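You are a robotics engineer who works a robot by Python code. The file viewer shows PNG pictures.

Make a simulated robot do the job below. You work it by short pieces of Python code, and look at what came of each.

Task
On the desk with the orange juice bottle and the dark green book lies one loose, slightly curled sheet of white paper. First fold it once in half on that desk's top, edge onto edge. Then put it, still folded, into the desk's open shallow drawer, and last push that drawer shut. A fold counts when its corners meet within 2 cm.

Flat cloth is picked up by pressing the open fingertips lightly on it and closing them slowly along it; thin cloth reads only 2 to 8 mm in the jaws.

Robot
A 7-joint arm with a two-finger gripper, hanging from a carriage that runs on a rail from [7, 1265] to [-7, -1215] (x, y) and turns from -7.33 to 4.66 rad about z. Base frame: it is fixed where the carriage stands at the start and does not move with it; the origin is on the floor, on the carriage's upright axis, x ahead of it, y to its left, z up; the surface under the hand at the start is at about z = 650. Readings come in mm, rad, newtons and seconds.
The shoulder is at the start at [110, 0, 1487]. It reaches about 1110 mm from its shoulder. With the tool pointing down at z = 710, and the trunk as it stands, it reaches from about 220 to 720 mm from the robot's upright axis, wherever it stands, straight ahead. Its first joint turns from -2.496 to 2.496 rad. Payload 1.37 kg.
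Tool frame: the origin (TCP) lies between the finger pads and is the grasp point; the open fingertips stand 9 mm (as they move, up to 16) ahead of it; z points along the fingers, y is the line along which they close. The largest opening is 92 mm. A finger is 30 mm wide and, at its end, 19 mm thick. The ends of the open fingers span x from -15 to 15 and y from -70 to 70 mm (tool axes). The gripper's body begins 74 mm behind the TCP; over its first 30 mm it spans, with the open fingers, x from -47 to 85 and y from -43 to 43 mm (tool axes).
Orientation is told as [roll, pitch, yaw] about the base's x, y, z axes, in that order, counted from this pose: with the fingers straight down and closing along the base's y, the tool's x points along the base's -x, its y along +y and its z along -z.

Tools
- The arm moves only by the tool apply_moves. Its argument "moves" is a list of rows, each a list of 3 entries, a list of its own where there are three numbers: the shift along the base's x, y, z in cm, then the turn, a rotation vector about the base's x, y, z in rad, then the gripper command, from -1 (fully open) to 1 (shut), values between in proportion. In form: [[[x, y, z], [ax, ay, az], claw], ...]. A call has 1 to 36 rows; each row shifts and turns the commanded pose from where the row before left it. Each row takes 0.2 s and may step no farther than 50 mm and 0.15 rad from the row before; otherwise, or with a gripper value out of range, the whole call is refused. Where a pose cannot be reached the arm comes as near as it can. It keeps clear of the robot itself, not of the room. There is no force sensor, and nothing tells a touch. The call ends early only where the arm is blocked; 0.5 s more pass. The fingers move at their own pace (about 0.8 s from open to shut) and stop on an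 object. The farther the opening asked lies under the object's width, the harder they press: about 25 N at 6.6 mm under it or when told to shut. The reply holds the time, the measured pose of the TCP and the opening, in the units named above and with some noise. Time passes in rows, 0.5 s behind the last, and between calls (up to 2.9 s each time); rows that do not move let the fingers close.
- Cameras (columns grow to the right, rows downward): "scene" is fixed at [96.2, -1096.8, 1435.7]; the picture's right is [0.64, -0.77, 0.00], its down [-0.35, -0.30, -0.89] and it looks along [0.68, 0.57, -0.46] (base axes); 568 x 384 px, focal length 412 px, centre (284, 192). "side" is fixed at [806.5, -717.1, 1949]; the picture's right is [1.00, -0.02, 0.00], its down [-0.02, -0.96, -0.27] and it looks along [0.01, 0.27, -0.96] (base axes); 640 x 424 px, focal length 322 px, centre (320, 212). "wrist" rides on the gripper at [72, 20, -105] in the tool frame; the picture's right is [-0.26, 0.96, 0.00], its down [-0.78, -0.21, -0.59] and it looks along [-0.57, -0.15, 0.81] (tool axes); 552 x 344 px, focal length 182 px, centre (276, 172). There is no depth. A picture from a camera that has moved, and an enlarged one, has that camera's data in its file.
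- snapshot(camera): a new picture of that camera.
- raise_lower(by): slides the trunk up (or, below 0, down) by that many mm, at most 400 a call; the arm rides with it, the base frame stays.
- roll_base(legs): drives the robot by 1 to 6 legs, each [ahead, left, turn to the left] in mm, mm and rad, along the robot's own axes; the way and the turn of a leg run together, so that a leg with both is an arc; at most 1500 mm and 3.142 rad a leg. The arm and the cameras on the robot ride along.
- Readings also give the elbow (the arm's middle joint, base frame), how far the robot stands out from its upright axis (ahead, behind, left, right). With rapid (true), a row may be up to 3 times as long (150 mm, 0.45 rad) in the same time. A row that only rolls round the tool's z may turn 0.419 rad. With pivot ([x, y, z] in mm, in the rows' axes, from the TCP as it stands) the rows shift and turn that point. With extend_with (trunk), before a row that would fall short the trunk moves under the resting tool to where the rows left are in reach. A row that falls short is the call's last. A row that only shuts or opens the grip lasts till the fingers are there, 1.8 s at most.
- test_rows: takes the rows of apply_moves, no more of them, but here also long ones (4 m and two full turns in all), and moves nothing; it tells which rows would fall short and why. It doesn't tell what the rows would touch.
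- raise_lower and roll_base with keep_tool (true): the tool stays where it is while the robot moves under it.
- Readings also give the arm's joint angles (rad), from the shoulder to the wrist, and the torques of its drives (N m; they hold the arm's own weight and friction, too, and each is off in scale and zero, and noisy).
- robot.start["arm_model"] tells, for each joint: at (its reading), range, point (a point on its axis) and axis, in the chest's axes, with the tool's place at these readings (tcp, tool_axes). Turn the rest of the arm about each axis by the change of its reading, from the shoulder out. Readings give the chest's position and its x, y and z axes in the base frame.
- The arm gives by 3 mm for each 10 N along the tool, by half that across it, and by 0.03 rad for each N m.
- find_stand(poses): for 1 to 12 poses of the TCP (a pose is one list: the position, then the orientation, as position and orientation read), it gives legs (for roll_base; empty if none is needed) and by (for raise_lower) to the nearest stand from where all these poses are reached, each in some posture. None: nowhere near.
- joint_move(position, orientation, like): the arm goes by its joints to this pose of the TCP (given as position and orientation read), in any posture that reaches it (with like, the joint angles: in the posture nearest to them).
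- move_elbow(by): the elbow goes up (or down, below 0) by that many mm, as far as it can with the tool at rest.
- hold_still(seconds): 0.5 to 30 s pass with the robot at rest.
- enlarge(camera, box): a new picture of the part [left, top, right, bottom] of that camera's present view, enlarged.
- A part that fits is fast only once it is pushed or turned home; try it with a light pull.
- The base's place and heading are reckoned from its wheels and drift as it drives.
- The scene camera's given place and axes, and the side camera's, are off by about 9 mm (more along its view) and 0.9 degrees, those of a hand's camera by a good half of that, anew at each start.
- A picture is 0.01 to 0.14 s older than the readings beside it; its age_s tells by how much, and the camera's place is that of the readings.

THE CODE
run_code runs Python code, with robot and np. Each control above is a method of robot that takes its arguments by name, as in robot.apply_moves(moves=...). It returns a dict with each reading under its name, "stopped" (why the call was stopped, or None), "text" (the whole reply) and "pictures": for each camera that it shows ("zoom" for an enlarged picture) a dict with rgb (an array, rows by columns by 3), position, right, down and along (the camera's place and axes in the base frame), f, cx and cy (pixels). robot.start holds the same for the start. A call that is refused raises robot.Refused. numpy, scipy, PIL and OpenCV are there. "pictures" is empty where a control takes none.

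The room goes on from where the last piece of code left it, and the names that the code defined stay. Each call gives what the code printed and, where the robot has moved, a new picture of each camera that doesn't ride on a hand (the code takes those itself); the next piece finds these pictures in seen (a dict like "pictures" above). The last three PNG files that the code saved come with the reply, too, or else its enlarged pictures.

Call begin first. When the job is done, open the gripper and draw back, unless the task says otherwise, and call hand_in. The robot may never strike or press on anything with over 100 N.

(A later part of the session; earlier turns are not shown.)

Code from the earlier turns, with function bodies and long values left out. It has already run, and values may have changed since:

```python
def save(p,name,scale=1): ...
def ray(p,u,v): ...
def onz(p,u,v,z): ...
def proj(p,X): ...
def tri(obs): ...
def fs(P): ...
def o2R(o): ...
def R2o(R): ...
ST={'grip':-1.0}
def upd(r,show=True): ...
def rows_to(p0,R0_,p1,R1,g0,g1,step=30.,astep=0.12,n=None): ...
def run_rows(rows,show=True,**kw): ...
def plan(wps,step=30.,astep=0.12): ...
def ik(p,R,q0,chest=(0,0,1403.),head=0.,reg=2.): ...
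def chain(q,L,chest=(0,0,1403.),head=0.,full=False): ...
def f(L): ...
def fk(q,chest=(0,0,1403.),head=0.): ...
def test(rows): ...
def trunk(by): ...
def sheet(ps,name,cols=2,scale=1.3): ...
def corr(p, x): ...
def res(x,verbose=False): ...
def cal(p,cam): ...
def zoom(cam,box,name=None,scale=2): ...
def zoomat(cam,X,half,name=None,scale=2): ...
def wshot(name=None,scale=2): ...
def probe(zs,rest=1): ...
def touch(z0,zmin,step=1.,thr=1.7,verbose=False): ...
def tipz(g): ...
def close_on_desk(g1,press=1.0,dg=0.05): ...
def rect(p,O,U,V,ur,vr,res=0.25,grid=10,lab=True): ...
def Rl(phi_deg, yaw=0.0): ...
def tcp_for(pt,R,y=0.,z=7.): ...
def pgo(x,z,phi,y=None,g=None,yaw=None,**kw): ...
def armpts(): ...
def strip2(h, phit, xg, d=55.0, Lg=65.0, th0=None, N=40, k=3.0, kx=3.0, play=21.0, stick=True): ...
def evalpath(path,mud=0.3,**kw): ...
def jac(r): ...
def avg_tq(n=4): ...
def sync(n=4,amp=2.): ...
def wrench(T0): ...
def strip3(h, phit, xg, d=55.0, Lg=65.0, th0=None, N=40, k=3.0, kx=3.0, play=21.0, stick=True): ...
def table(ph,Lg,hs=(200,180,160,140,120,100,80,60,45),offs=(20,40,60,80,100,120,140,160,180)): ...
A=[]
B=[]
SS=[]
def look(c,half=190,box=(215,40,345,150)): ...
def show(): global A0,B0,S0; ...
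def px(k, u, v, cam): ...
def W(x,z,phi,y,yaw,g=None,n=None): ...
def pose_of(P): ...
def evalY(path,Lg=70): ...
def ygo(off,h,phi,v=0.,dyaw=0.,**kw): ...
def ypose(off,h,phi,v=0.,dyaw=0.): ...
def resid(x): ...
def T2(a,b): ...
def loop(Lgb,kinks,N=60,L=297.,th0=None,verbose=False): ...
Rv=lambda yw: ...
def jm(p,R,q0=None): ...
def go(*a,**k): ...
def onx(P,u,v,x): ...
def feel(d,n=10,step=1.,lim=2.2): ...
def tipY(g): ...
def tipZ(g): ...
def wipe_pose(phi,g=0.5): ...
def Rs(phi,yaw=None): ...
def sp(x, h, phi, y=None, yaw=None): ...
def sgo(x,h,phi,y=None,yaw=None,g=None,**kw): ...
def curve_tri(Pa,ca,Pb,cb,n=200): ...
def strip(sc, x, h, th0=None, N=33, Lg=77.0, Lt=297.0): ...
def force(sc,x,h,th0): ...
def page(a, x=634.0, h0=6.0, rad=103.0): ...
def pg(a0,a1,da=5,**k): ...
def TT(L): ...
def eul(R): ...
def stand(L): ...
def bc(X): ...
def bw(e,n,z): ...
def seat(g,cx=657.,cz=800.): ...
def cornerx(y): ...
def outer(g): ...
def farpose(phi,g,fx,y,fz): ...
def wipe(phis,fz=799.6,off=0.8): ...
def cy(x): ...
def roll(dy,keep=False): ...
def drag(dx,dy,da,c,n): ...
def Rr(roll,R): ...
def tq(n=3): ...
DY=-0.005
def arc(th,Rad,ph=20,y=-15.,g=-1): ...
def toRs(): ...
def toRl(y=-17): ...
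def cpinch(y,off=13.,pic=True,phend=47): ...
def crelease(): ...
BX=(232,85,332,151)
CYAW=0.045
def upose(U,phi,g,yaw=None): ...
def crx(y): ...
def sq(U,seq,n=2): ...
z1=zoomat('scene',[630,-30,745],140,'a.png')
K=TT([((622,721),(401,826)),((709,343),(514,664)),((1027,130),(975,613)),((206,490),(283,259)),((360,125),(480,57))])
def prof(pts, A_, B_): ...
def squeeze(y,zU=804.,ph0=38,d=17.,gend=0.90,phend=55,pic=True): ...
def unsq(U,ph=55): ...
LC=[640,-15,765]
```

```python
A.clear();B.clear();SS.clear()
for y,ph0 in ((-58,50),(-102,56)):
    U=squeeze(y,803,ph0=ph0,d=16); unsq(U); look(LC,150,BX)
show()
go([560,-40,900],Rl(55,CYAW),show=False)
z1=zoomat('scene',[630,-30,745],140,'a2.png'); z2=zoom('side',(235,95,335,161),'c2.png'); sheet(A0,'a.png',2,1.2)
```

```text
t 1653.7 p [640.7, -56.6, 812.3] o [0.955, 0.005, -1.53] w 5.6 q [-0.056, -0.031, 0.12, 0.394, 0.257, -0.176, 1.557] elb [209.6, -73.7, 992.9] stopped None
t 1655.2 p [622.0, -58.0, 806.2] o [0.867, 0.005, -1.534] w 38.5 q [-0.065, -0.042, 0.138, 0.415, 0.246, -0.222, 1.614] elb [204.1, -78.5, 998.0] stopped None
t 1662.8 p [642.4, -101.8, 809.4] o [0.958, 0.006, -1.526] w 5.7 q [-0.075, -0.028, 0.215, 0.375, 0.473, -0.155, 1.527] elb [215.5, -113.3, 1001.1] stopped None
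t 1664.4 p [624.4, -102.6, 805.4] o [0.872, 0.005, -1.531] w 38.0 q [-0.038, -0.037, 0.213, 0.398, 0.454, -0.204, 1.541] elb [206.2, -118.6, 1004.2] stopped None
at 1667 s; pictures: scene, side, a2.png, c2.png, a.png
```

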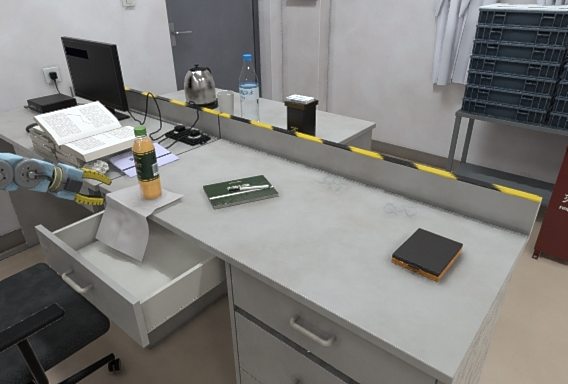

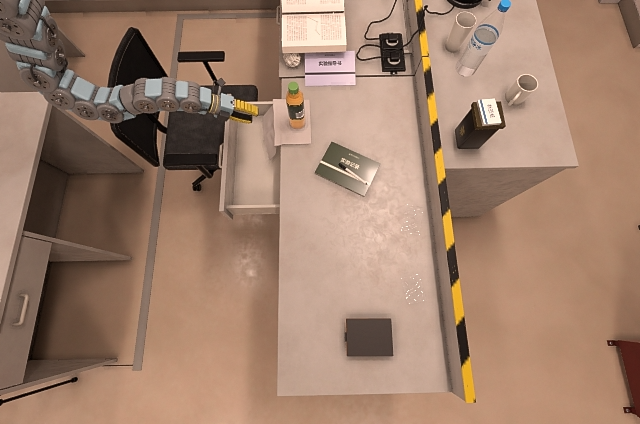

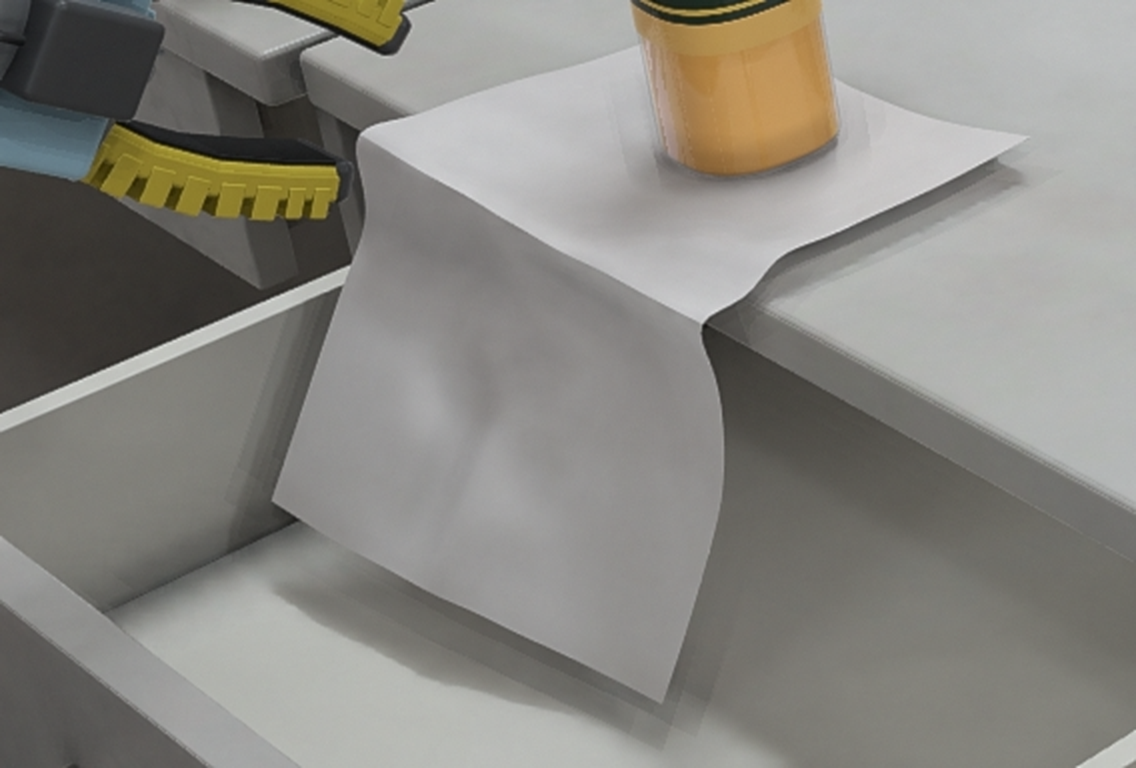

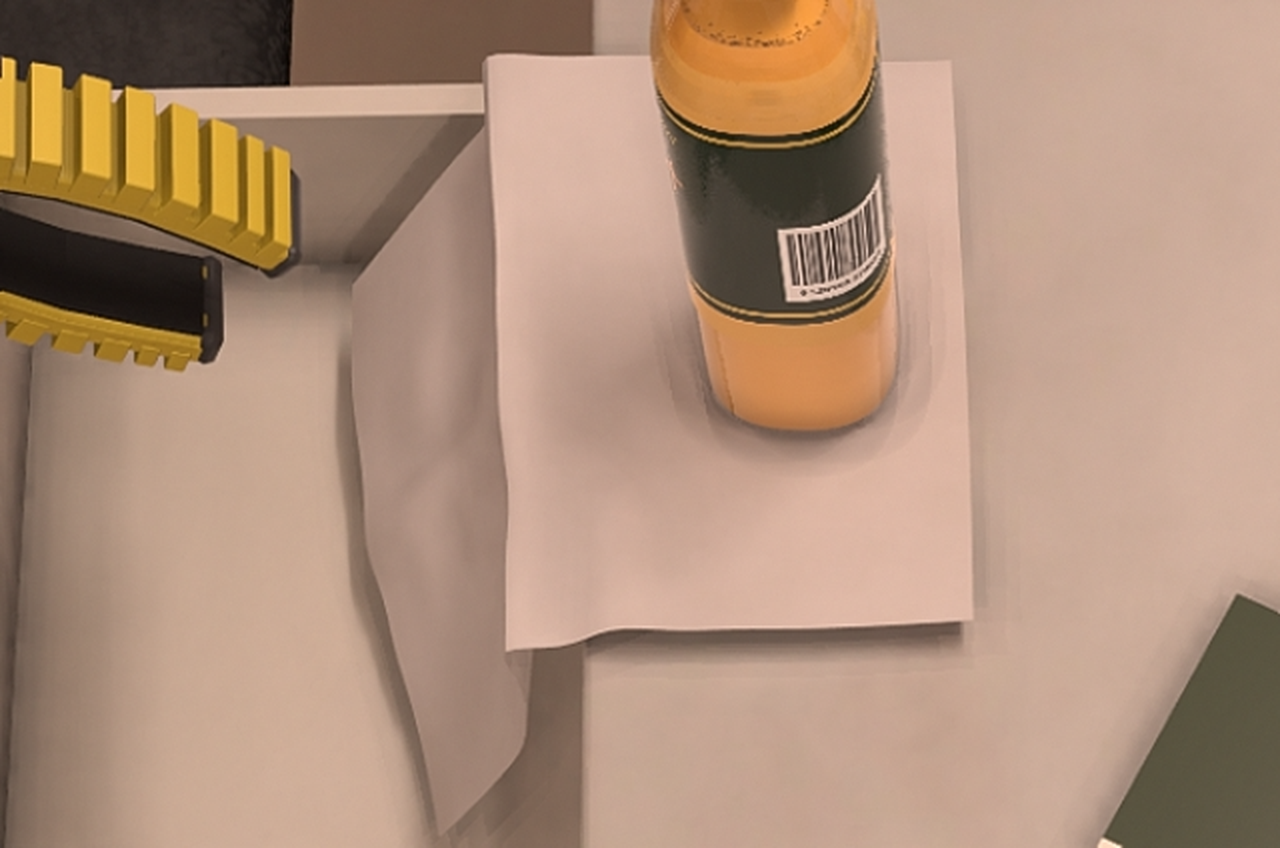

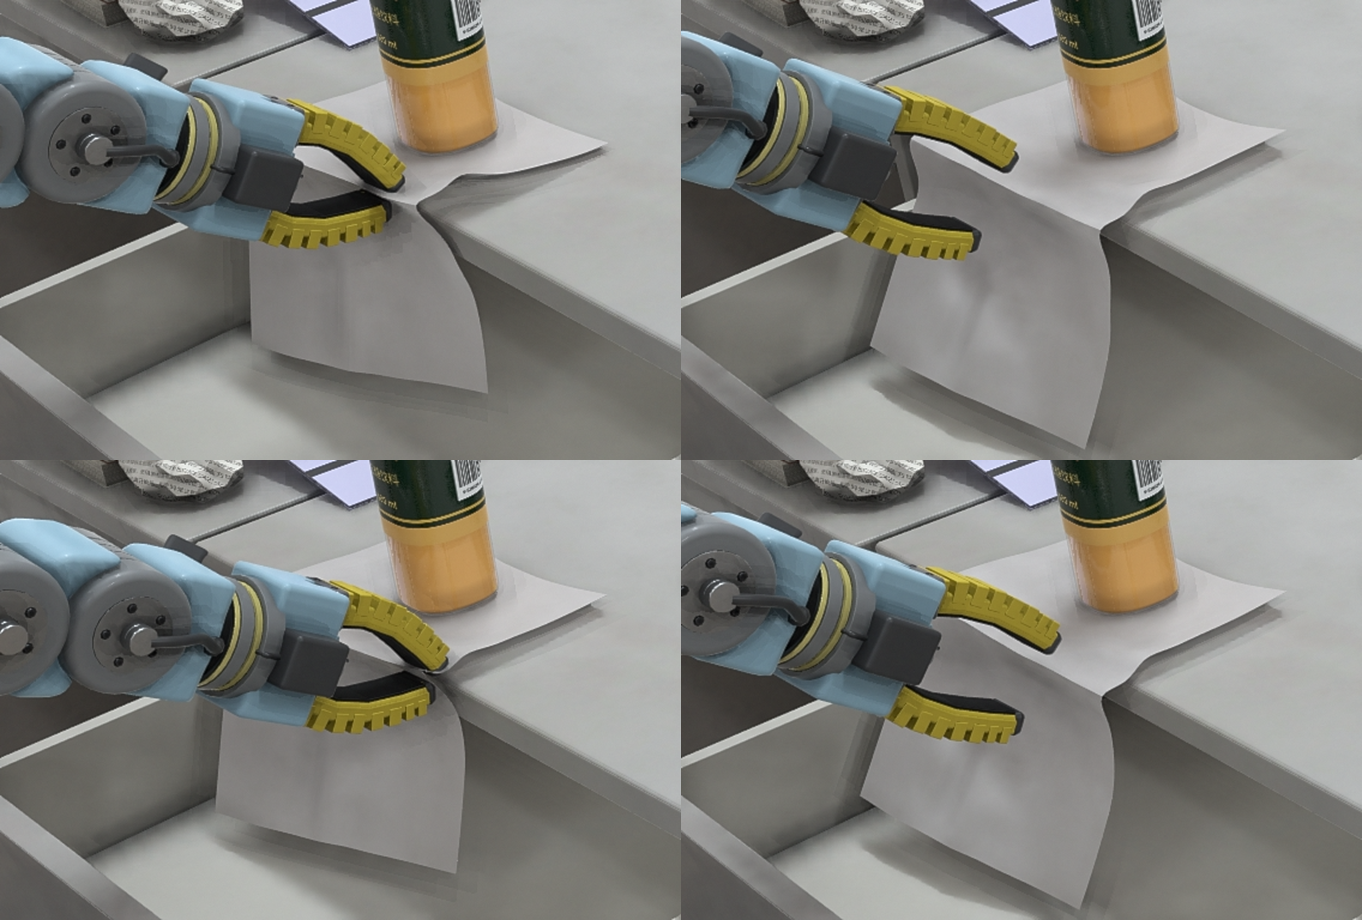

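```python
K=TT([((662,703),(439,834)),((702,324),(506,651)),((1030,137),(972,620)),((272,498),(353,285)),((361,131),(487,58))])
print('right'); prof([(702,324),(712,367),(721,410),(724,455),(721,500),(712,545),(697,590),(680,645),(662,703)],K[1],K[0])
print('left'); prof([(361,131),(361,170),(365,210),(355,255),(338,300),(322,350),(305,400),(288,450),(272,498)],K[4],K[3]);
print(curve_tri(z1,[(702,324),(725,310),(750,292),(765,272),(780,257),(830,237),(900,203),(960,172),(1030,137)],z2,[(506,651),(540,648),(570,644),(600,633),(630,629),(700,630),(800,628),(900,623),(972,620)]))
print(curve_tri(z1,[(361,131),(380,122),(410,116),(450,101),(500,86),(560,68),(630,47)],z2,[(487,58),(510,54),(550,58),(600,56),(650,56)]))
```

```text
[[ 594.8 -116.1  662.8    1.2]
 [ 636.5 -119.5  801.2    0.2]
 [ 780.4 -119.   813.     0.2]
 [ 563.7   85.1  681.9    0.4]
 [ 629.2   83.4  812.4    0.4]]
right
[ 637.4 -119.1  783.1] 18.0 93
[ 637.9 -118.6  765.1] 18.1 91
[ 636.  -118.2  747.1] 18.0 84
[ 631.8 -117.8  730.2] 17.5 76
[ 625.3 -117.4  714.4] 17.1 68
[ 616.5 -117.   699.8] 17.1 59
[ 606.2 -116.6  681.6] 20.9 61
[ 595.3 -116.1  662.3] 22.1 61
left
[625.6  83.6 797.4] 15.6 77
[623.5  83.8 781. ] 16.5 83
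[615.9  84.  764.8] 17.9 65
[605.6  84.2 749.8] 18.2 56
[595.2  84.4 732.6] 20.1 59
[584.5  84.7 715.6] 20.1 58
[573.7  84.9 698.5] 20.2 58
[563.5  85.1 682. ] 19.4 58
[[ 636.5 -119.5  801.2    0.2]
 [ 647.  -119.1  802.1    0. ]
 [ 656.4 -118.8  803.9    0.2]
 [ 666.3 -118.2  809.2    0.2]
 [ 675.6 -118.   811.     0.2]
 [ 697.1 -118.8  810.6    0. ]
 [ 727.6 -119.2  811.3    0.2]
 [ 758.3 -119.   812.4    0. ]
 [ 780.4 -119.   813.     0.2]]
[[629.4  83.  812.8   0. ]
 [636.7  84.3 812.7   0. ]
 [649.1  84.1 810.4   0. ]
 [665.   85.1 809.5   0. ]
 [680.7  86.1 807.5   0. ]]
at 1667 s; pictures: none, as the robot has not moved
```

```python
U=squeeze(-104,803,ph0=50,d=15,gend=0.92,phend=60,pic=False)
z1=zoomat('scene',[645,-118,805],45,'a.png'); z2=zoomat('side',[645,-118,805],45,'c.png')
robot.hold_still(seconds=15)
zoomat('scene',[645,-118,805],45,'b.png');
```

```text
t 1673.9 p [641.2, -103.2, 810.8] o [1.048, 0.003, -1.528] w 6.3 q [-0.103, -0.033, 0.215, 0.354, 0.538, -0.096, 1.464] elb [205.7, -120.1, 996.0] stopped None
at 1690 s; pictures: scene, side, a.png, c.png, b.png
```

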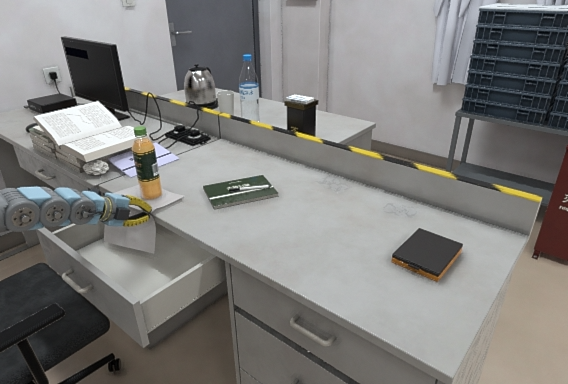

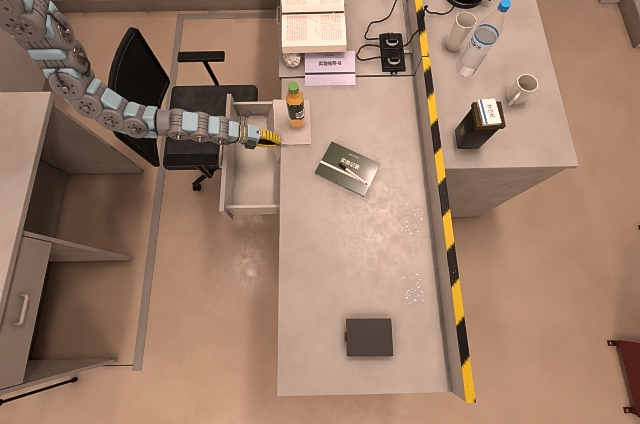

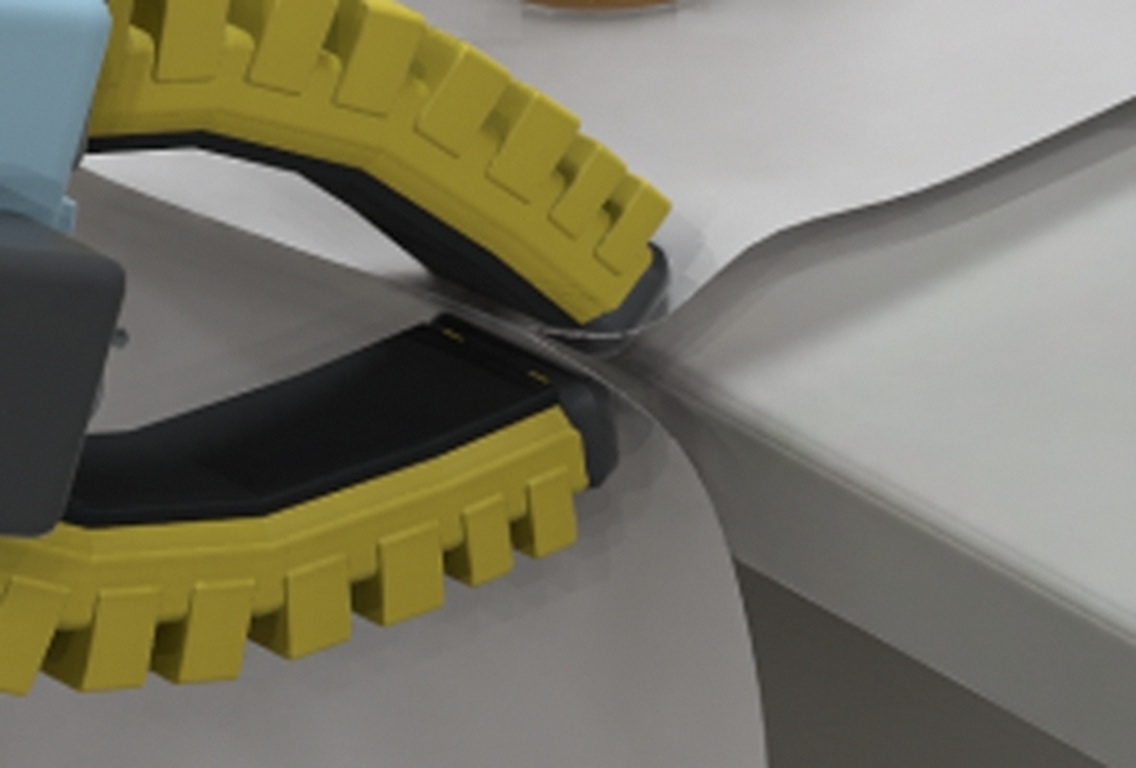

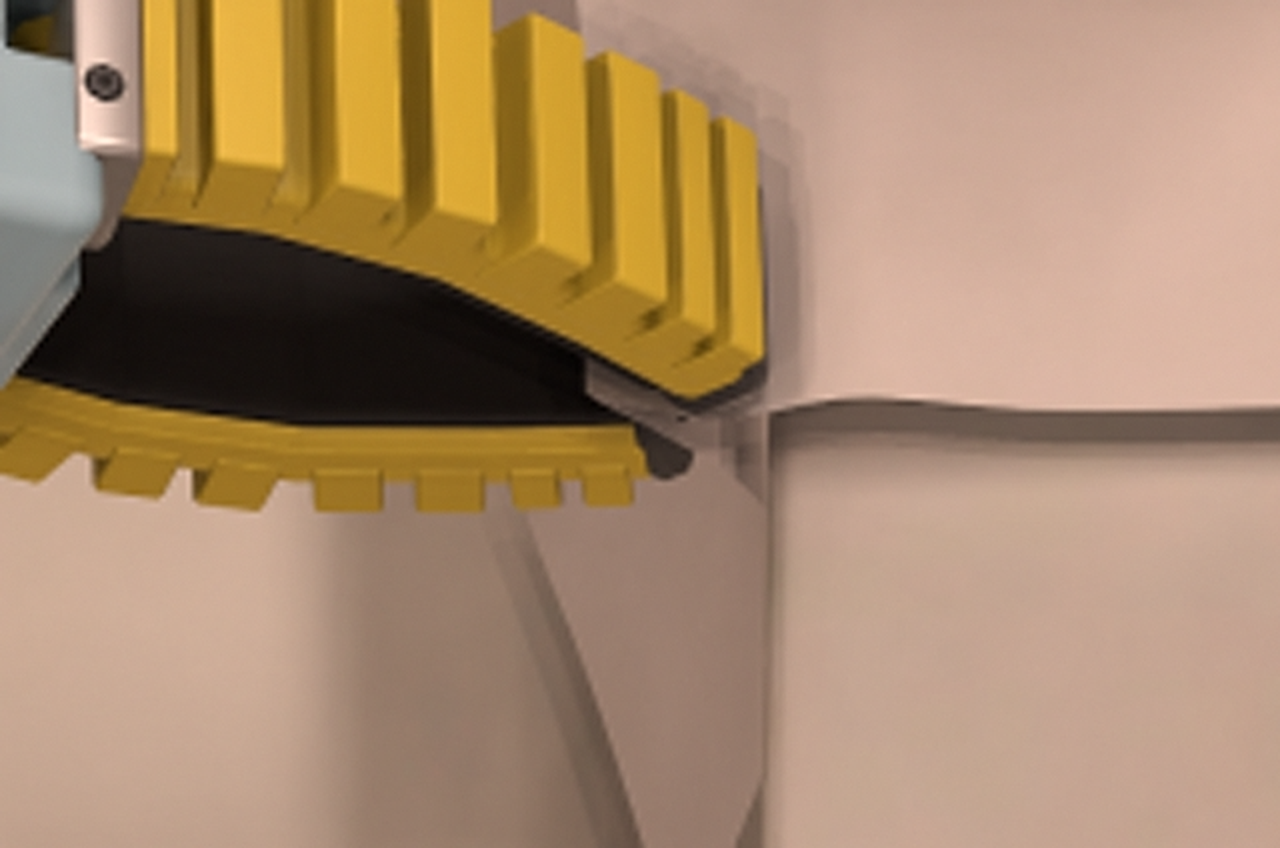

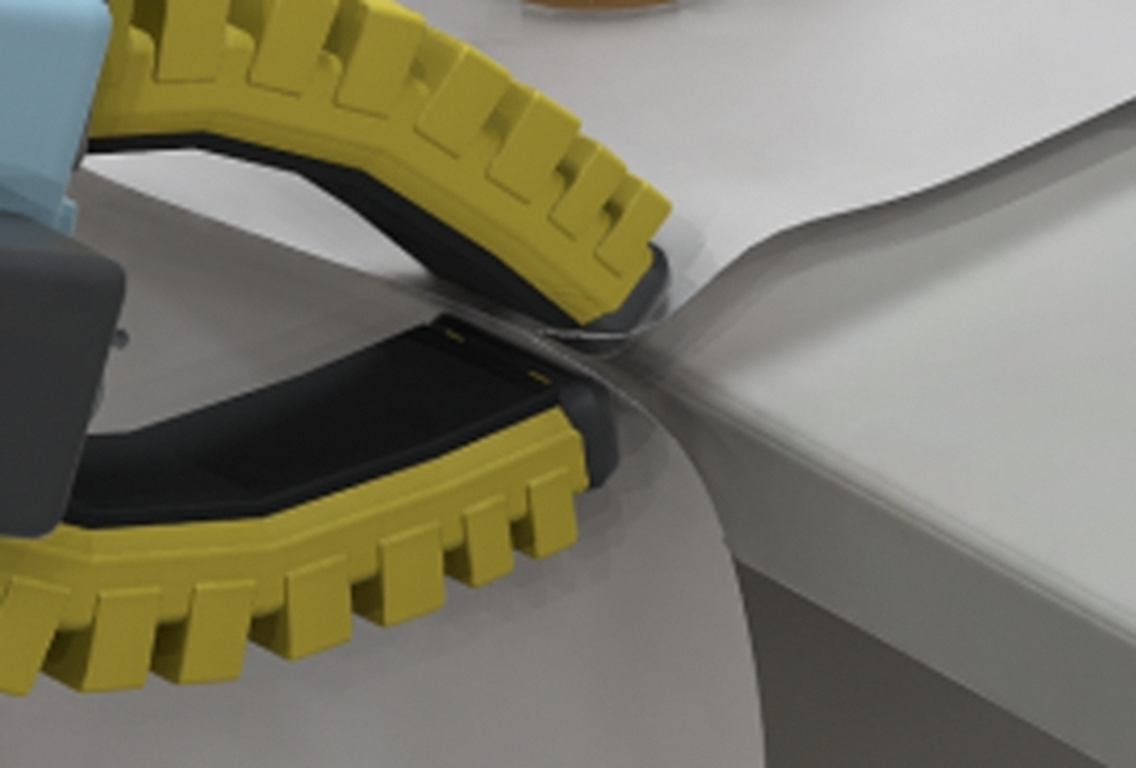

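```python
unsq(U,60); go([560,-40,900],Rl(55,CYAW),show=False)
z1=zoomat('scene',[630,-30,745],140,'a.png'); z2=zoom('side',(235,95,335,161),'c.png')
```

```text
t 1691.2 p [623.6, -104.3, 803.3] o [0.958, 0.005, -1.531] w 38.1 q [-0.042, -0.04, 0.202, 0.38, 0.49, -0.15, 1.475] elb [199.0, -115.9, 999.5] stopped None
at 1694 s; pictures: scene, side, a.png, c.png
```

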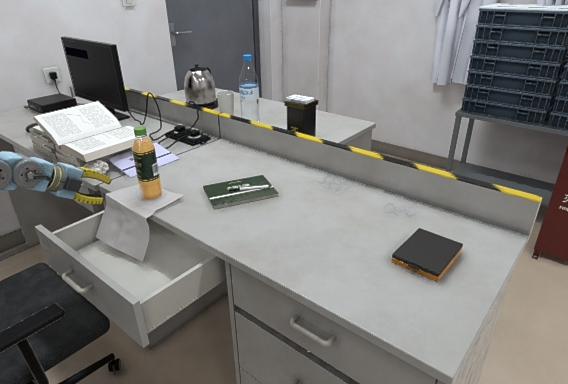

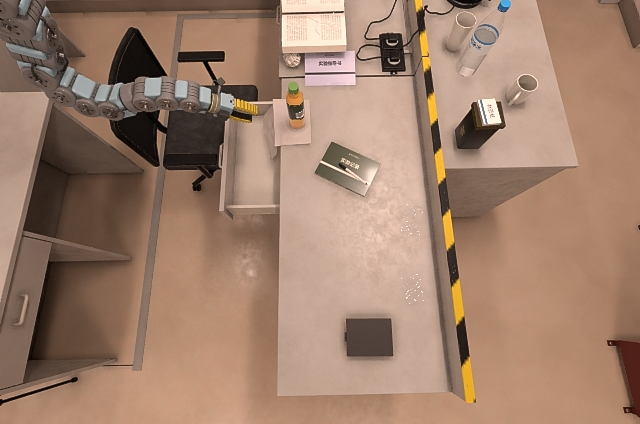

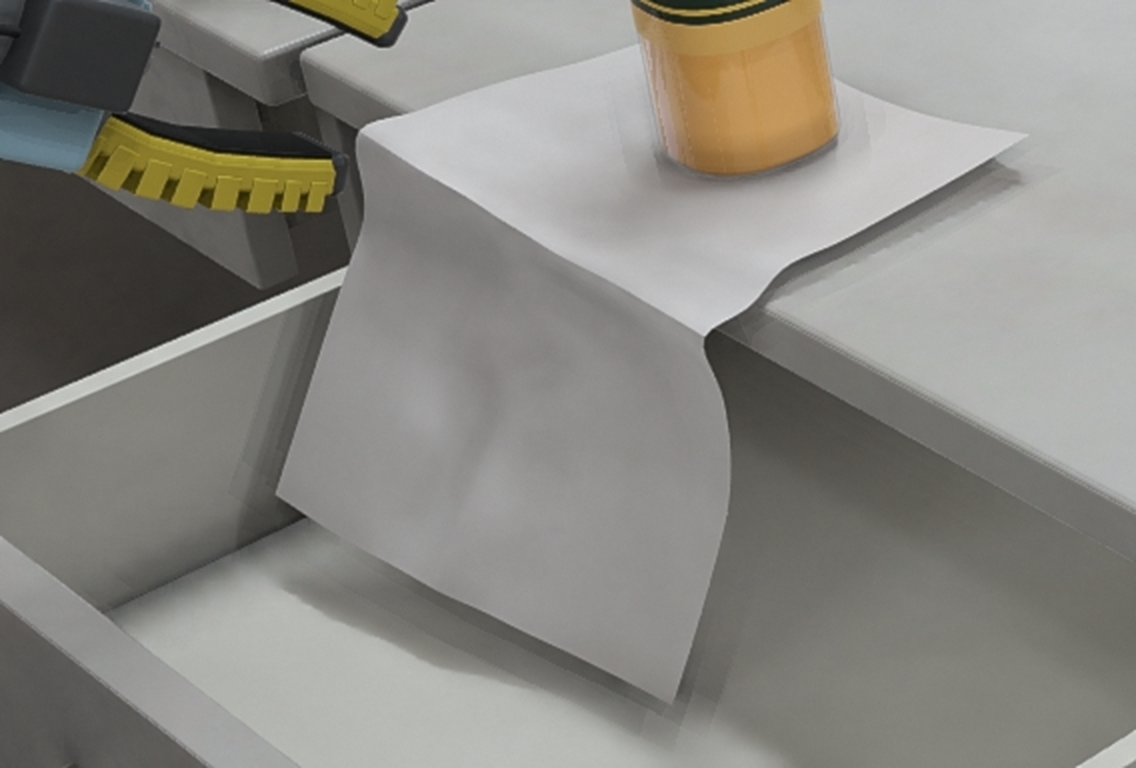

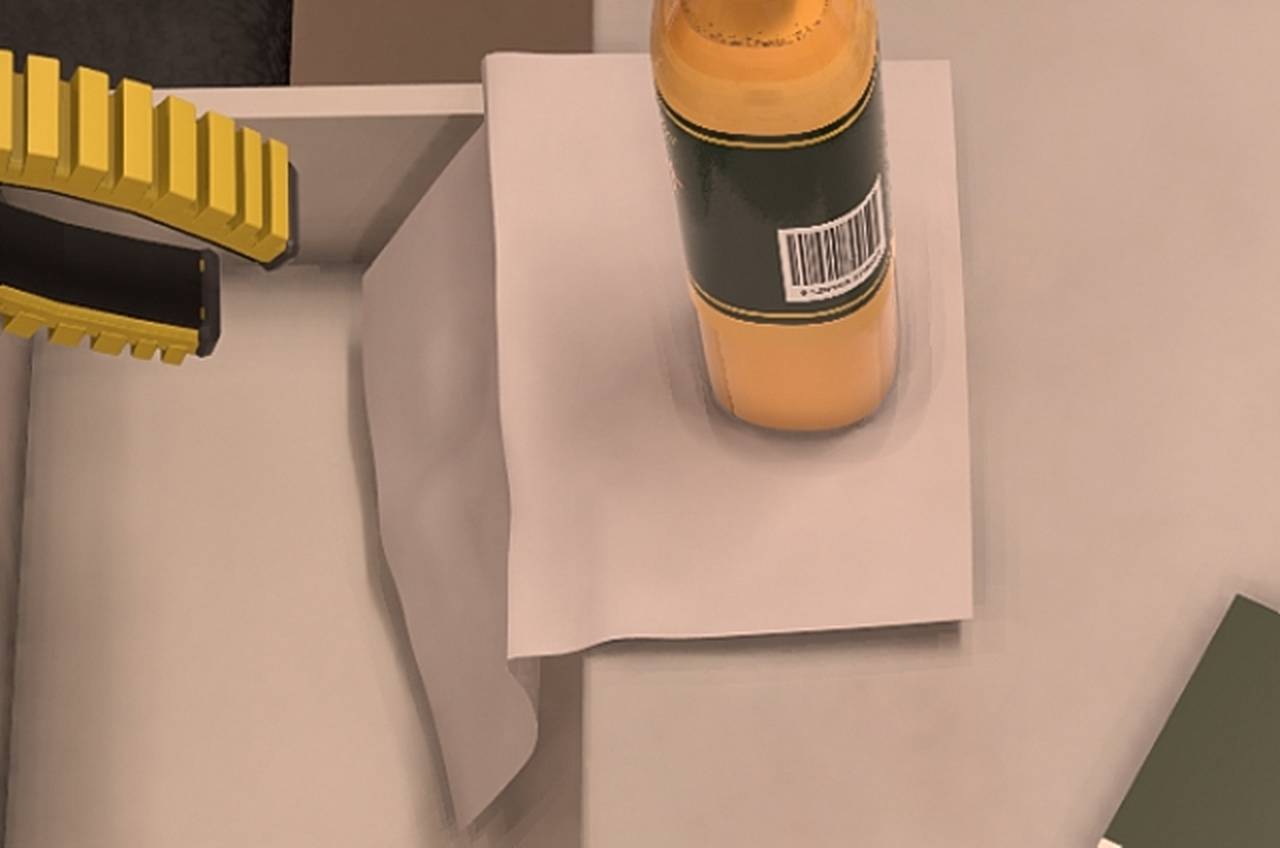

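```python
toRs()
RD=Rr(0.002,Rs(35,0.02))
go([650,-16,890],RD,g=-0.6,show=False)
go([684,-16,850],RD,step=25,show=False); go([684,-16,828],RD,step=10,show=False)
t0=tq(2)
for z in (819,816,814.5,813.5,812.5):
    go([684,-16,z],RD,n=2,show=False); d=tq(1)-t0; print(z,ST['p'],ST['r']['orientation'],d.round(2))
    if d[3]<-19: break
drag(-12.5,0,-0.055,[680,-16],10)
pd=ST['cp'].copy()
go(pd+[0,0,14],n=3,show=False); go(pd+[-20,0,50],Rs(40,0.),show=False); go([580,-17,950],Rs(52,DY),show=False)
z1=zoomat('scene',[630,-30,755],150,'a.png'); z2=zoom('side',(235,95,335,161),'c.png')
```

```text
like [-0.04 -0.12 -0.    0.62 -0.02 -0.39  0.01] 0.0
t 1699.5 p [569.8, -16.3, 979.9] o [0.004, -0.963, -0.005] w 91.7 q [-0.037, -0.119, 0.002, 0.623, -0.01, -0.389, 0.017] elb [148.2, -19.6, 1036.9] stopped None
sync [ 0.225 -1.05  -0.375] [0.928 0.687 0.68 ] [-0.001  0.002 -0.001]
819 [684.3 -15.9 818.8] [0.001, -0.612, 0.019] [ 0.19 -0.07 -0.24 -0.16  0.02 -0.14  0.  ]
816 [684.7 -15.6 818.3] [-0.001, -0.612, 0.02] [-0.13 -5.55 -0.16 -6.8   0.04 -1.55  0.04]
814.5 [684.4 -15.6 817.8] [0.001, -0.615, 0.021] [  0.03  -8.07  -0.05 -10.42   0.04  -2.16   0.01]
813.5 [684.4 -15.7 817.8] [-0.001, -0.615, 0.022] [  0.03 -13.42   0.06 -16.24   0.01  -3.56   0.03]
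812.5 [684.4 -15.6 817.8] [-0.001, -0.615, 0.022] [  0.15 -13.39   0.08 -16.57   0.02  -3.59   0.03]
t 1715.4 p [674.3, -16.0, 817.8] o [0.001, -0.616, -0.035] w 73.9 q [-0.044, 0.042, -0.007, 0.405, -0.049, -0.377, 0.058] elb [298.9, -13.4, 1021.1] stopped None
[ -0.55 -23.85  -0.34 -19.88   0.04  -6.85   0.04]
at 1720 s; pictures: scene, side, a.png, c.png
```

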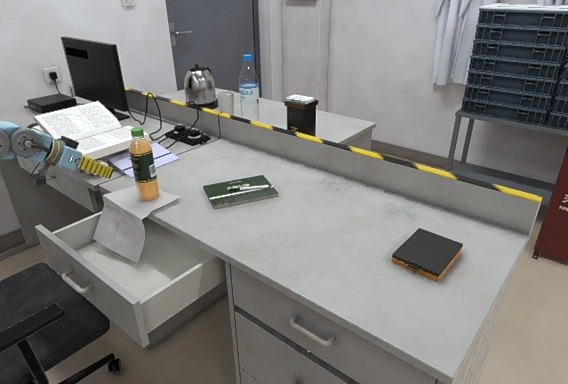

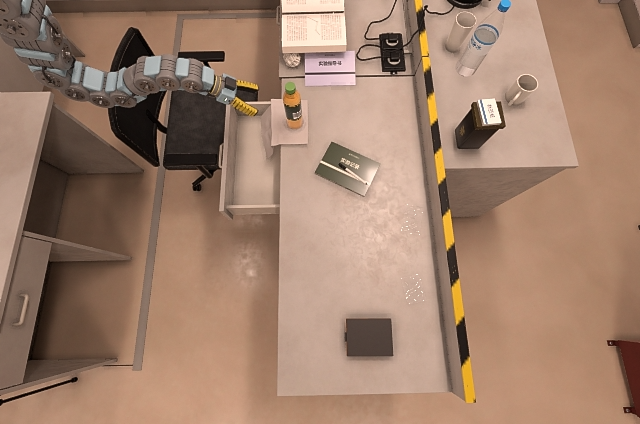

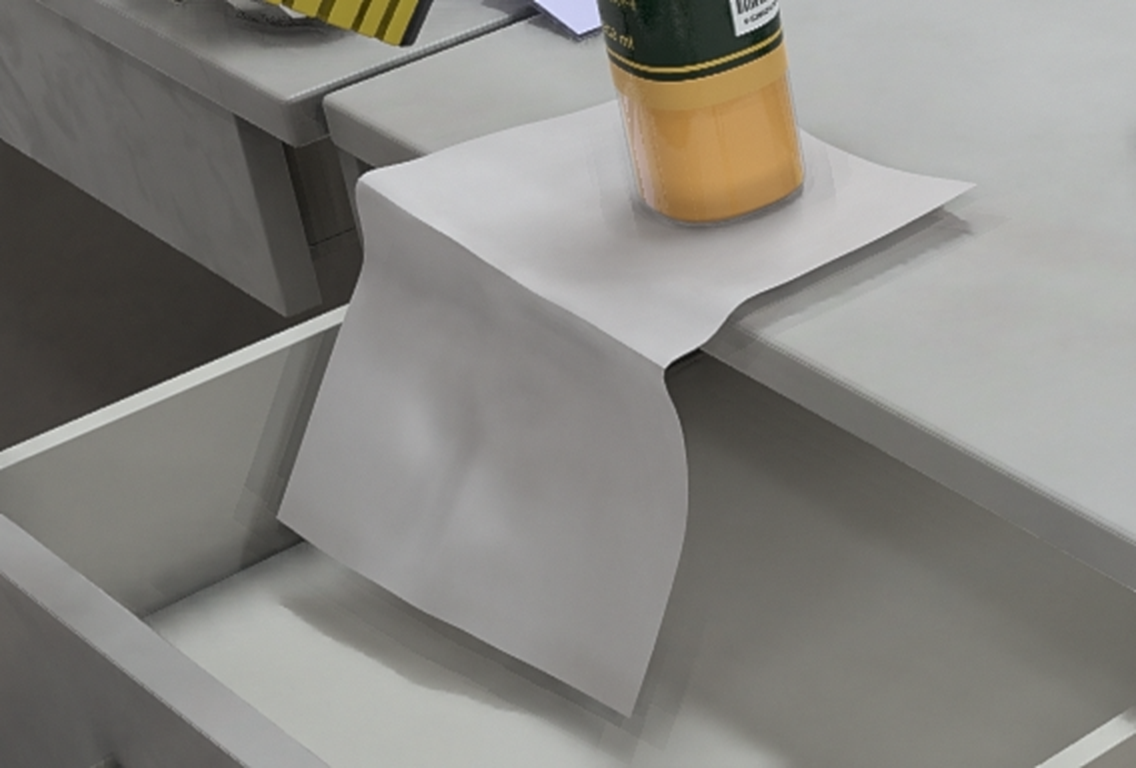

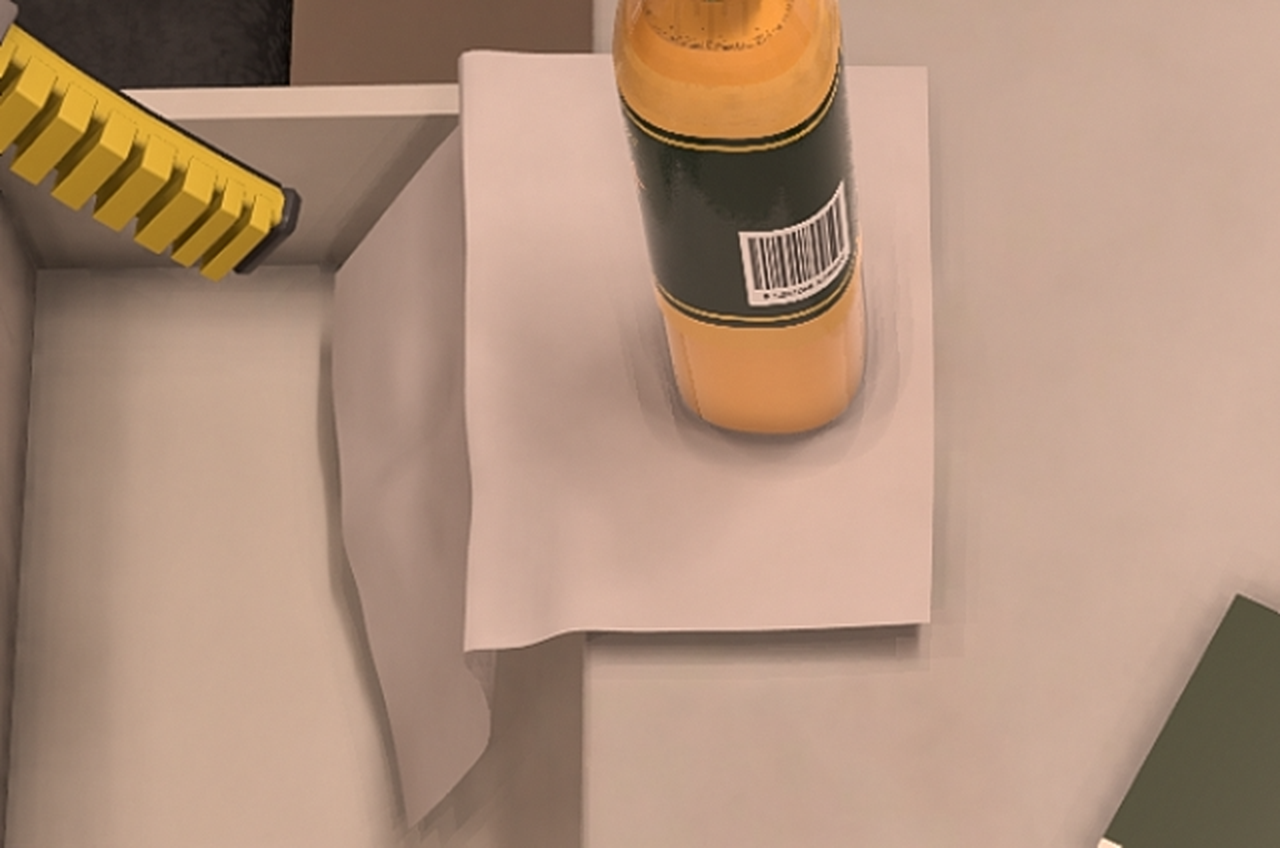

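```python
toRl(-40)
CYAW=0.005
def crx(y): return 621.3-0.006*(y+15)
def squeeze2(y,zU=804.,d=24.,gend=0.93,ph=(45,56,63,68,74),dzs=(0,0.5,1,2,3),pic=True):
    U=np.array([crx(y)+d,y,zU])
    p,R=upose(U,ph[0]-3,0.2)
    go(p+[-40,0,40],R,g=0.2,show=False); go(p+[-16,0,16],R,step=20,show=False); go(p,R,step=8,show=False)
    sq(U,[(a,g,0,dz) for a,g,dz in zip(ph,(0.33,0.48,0.63,0.77,gend),dzs)])
    if pic: look(LC,150,BX)
    return U
def unsq2(U,ph=74,dz=3):
    sq(U,[(ph-2,0.7,0,dz+0.5),(ph-6,0.4,0,dz+2),(ph-9,0.15,-3,dz+6)],n=1)
    go(ST['cp']+[-45,0,22],step=20,show=False)
U=squeeze2(-103,805,ph=(52,60,66,70,74),pic=False)
z1=zoomat('scene',[640,-118,800],60,'a.png'); z2=zoomat('side',[640,-118,805],60,'c.png'); zoomat('scene',LC,150,'b.png');
```

```text
like [ 0.06 -0.12  0.02  0.62  0.08 -0.38  1.53] 0.01
t 1726.8 p [570.0, -38.5, 975.5] o [0.96, -0.002, -1.578] w 39.8 q [0.054, -0.119, 0.019, 0.618, 0.073, -0.384, 1.536] elb [152.4, -31.3, 1038.6] stopped None
sync [-0.575 -1.625 -1.2  ] [0.844 0.653 0.332] [0. 0. 0.]
t 1735.0 p [638.2, -102.9, 811.0] o [1.297, 0.002, -1.564] w 2.3 q [-0.258, -0.04, 0.211, 0.29, 0.649, 0.073, 1.419] elb [191.5, -112.0, 979.6] stopped None
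at 1736 s; pictures: scene, side, a.png, c.png, b.png
```

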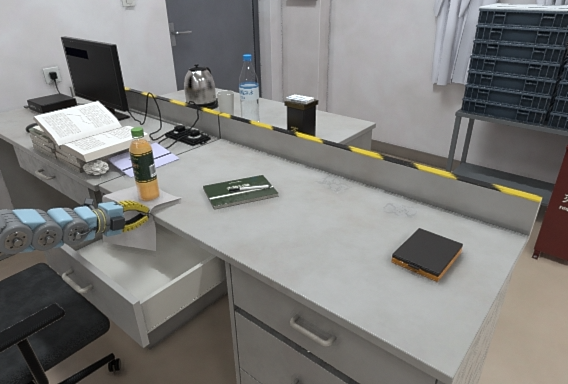

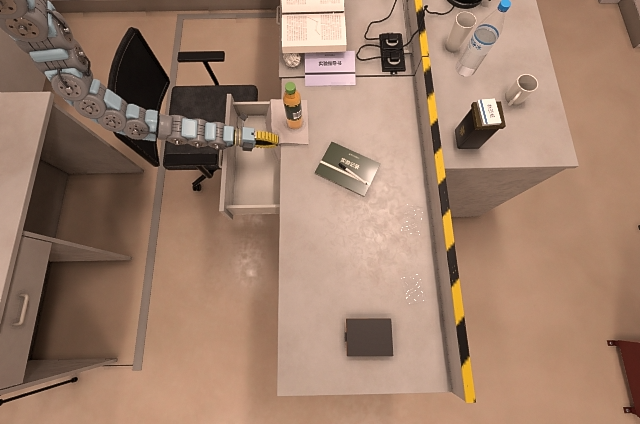

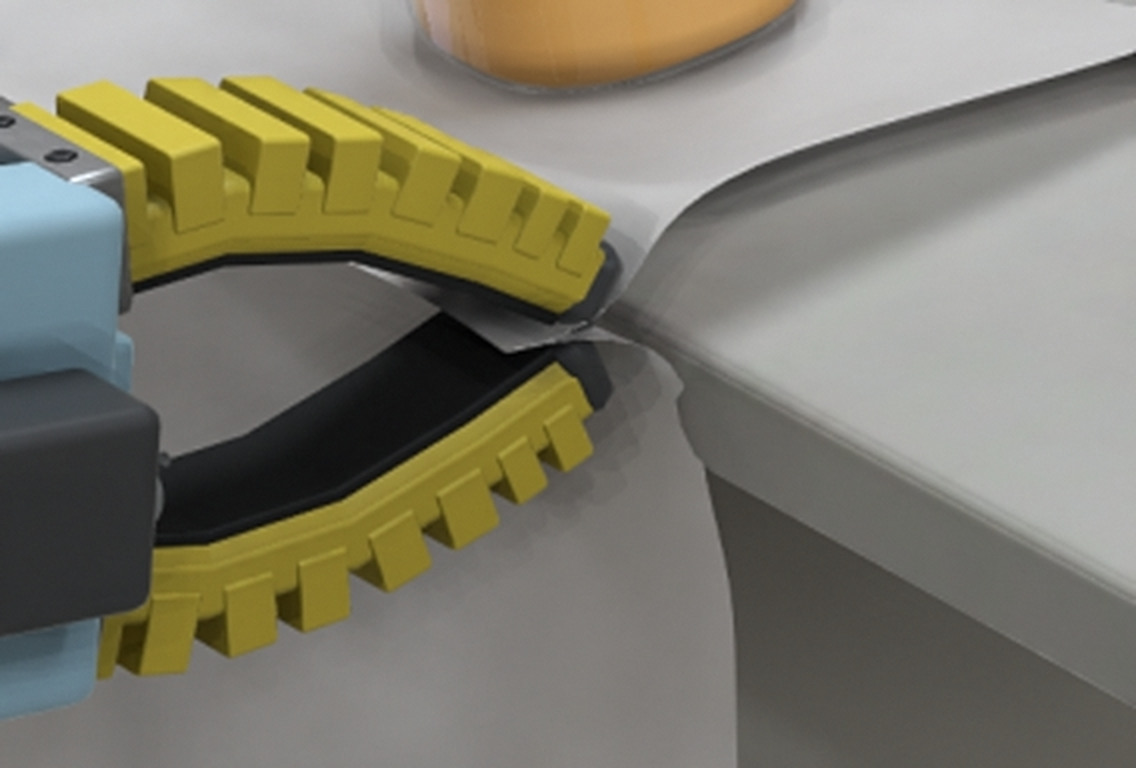

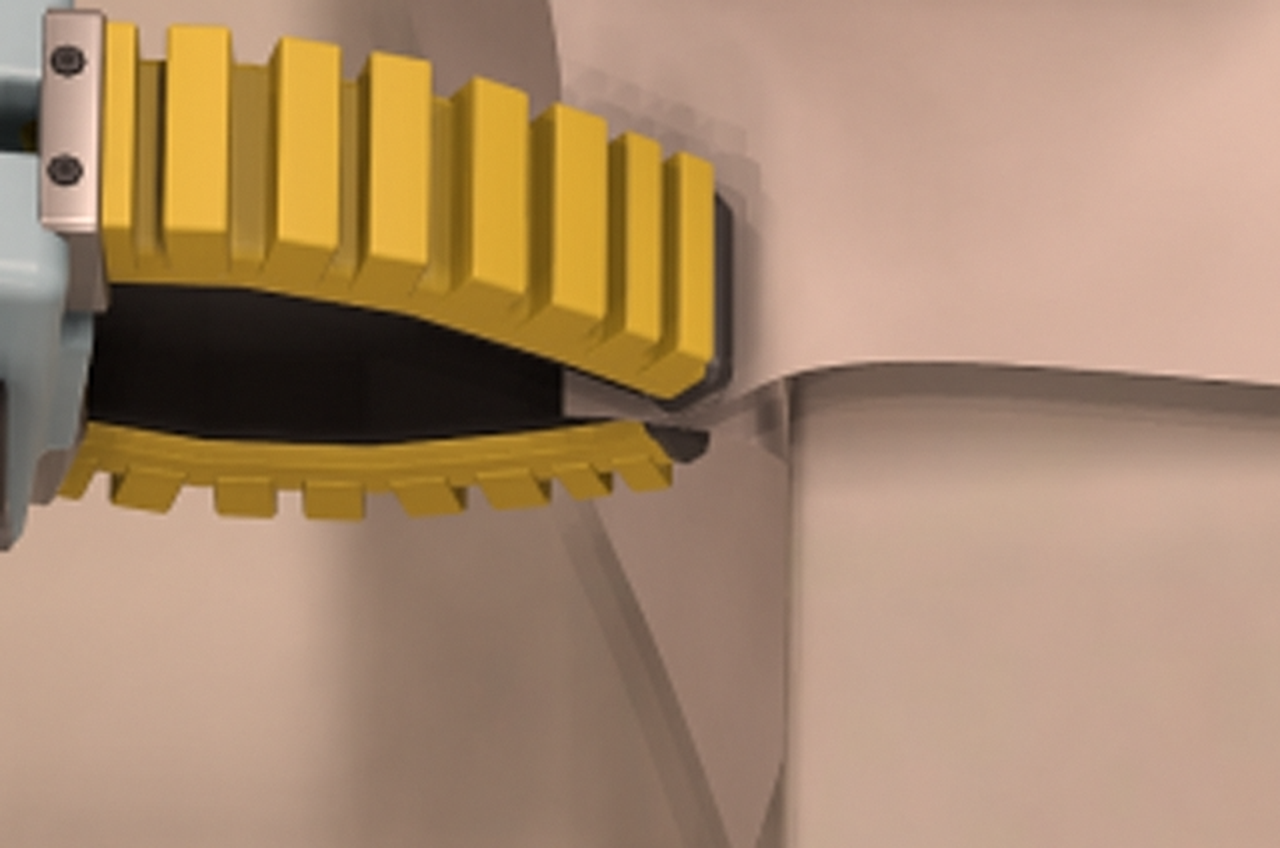

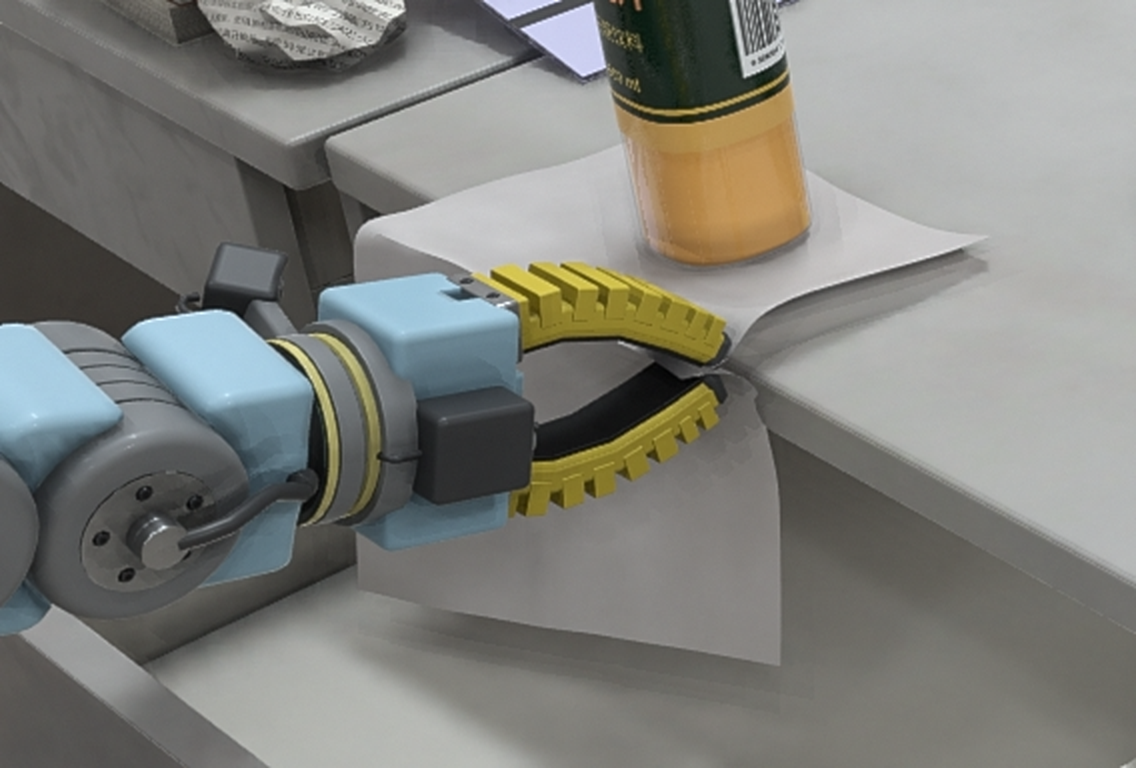

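```python
unsq2(U); go([570,-40,900],Rl(58,CYAW),show=False); toRs()
z1=zoomat('scene',[630,-30,755],150,'a.png'); z2=zoom('side',(235,95,335,161),'c.png')
```

```text
t 1736.8 p [620.1, -103.2, 800.3] o [1.132, 0.002, -1.56] w 40.7 q [-0.07, -0.049, 0.171, 0.346, 0.595, -0.04, 1.325] elb [177.0, -100.3, 980.2] stopped None
like [-0.04 -0.12 -0.01  0.62 -0.02 -0.39  0.01] 0.0
t 1745.5 p [569.6, -16.3, 978.8] o [0.004, -0.962, -0.009] w 91.4 q [-0.047, -0.12, -0.002, 0.621, -0.028, -0.389, 0.028] elb [151.9, -17.9, 1037.5] stopped None
sync [ 0.2   -0.925  1.025] [0.453 0.618 0.432] [ 0.001  0.001 -0.001]
at 1748 s; pictures: scene, side, a.png, c.png
```

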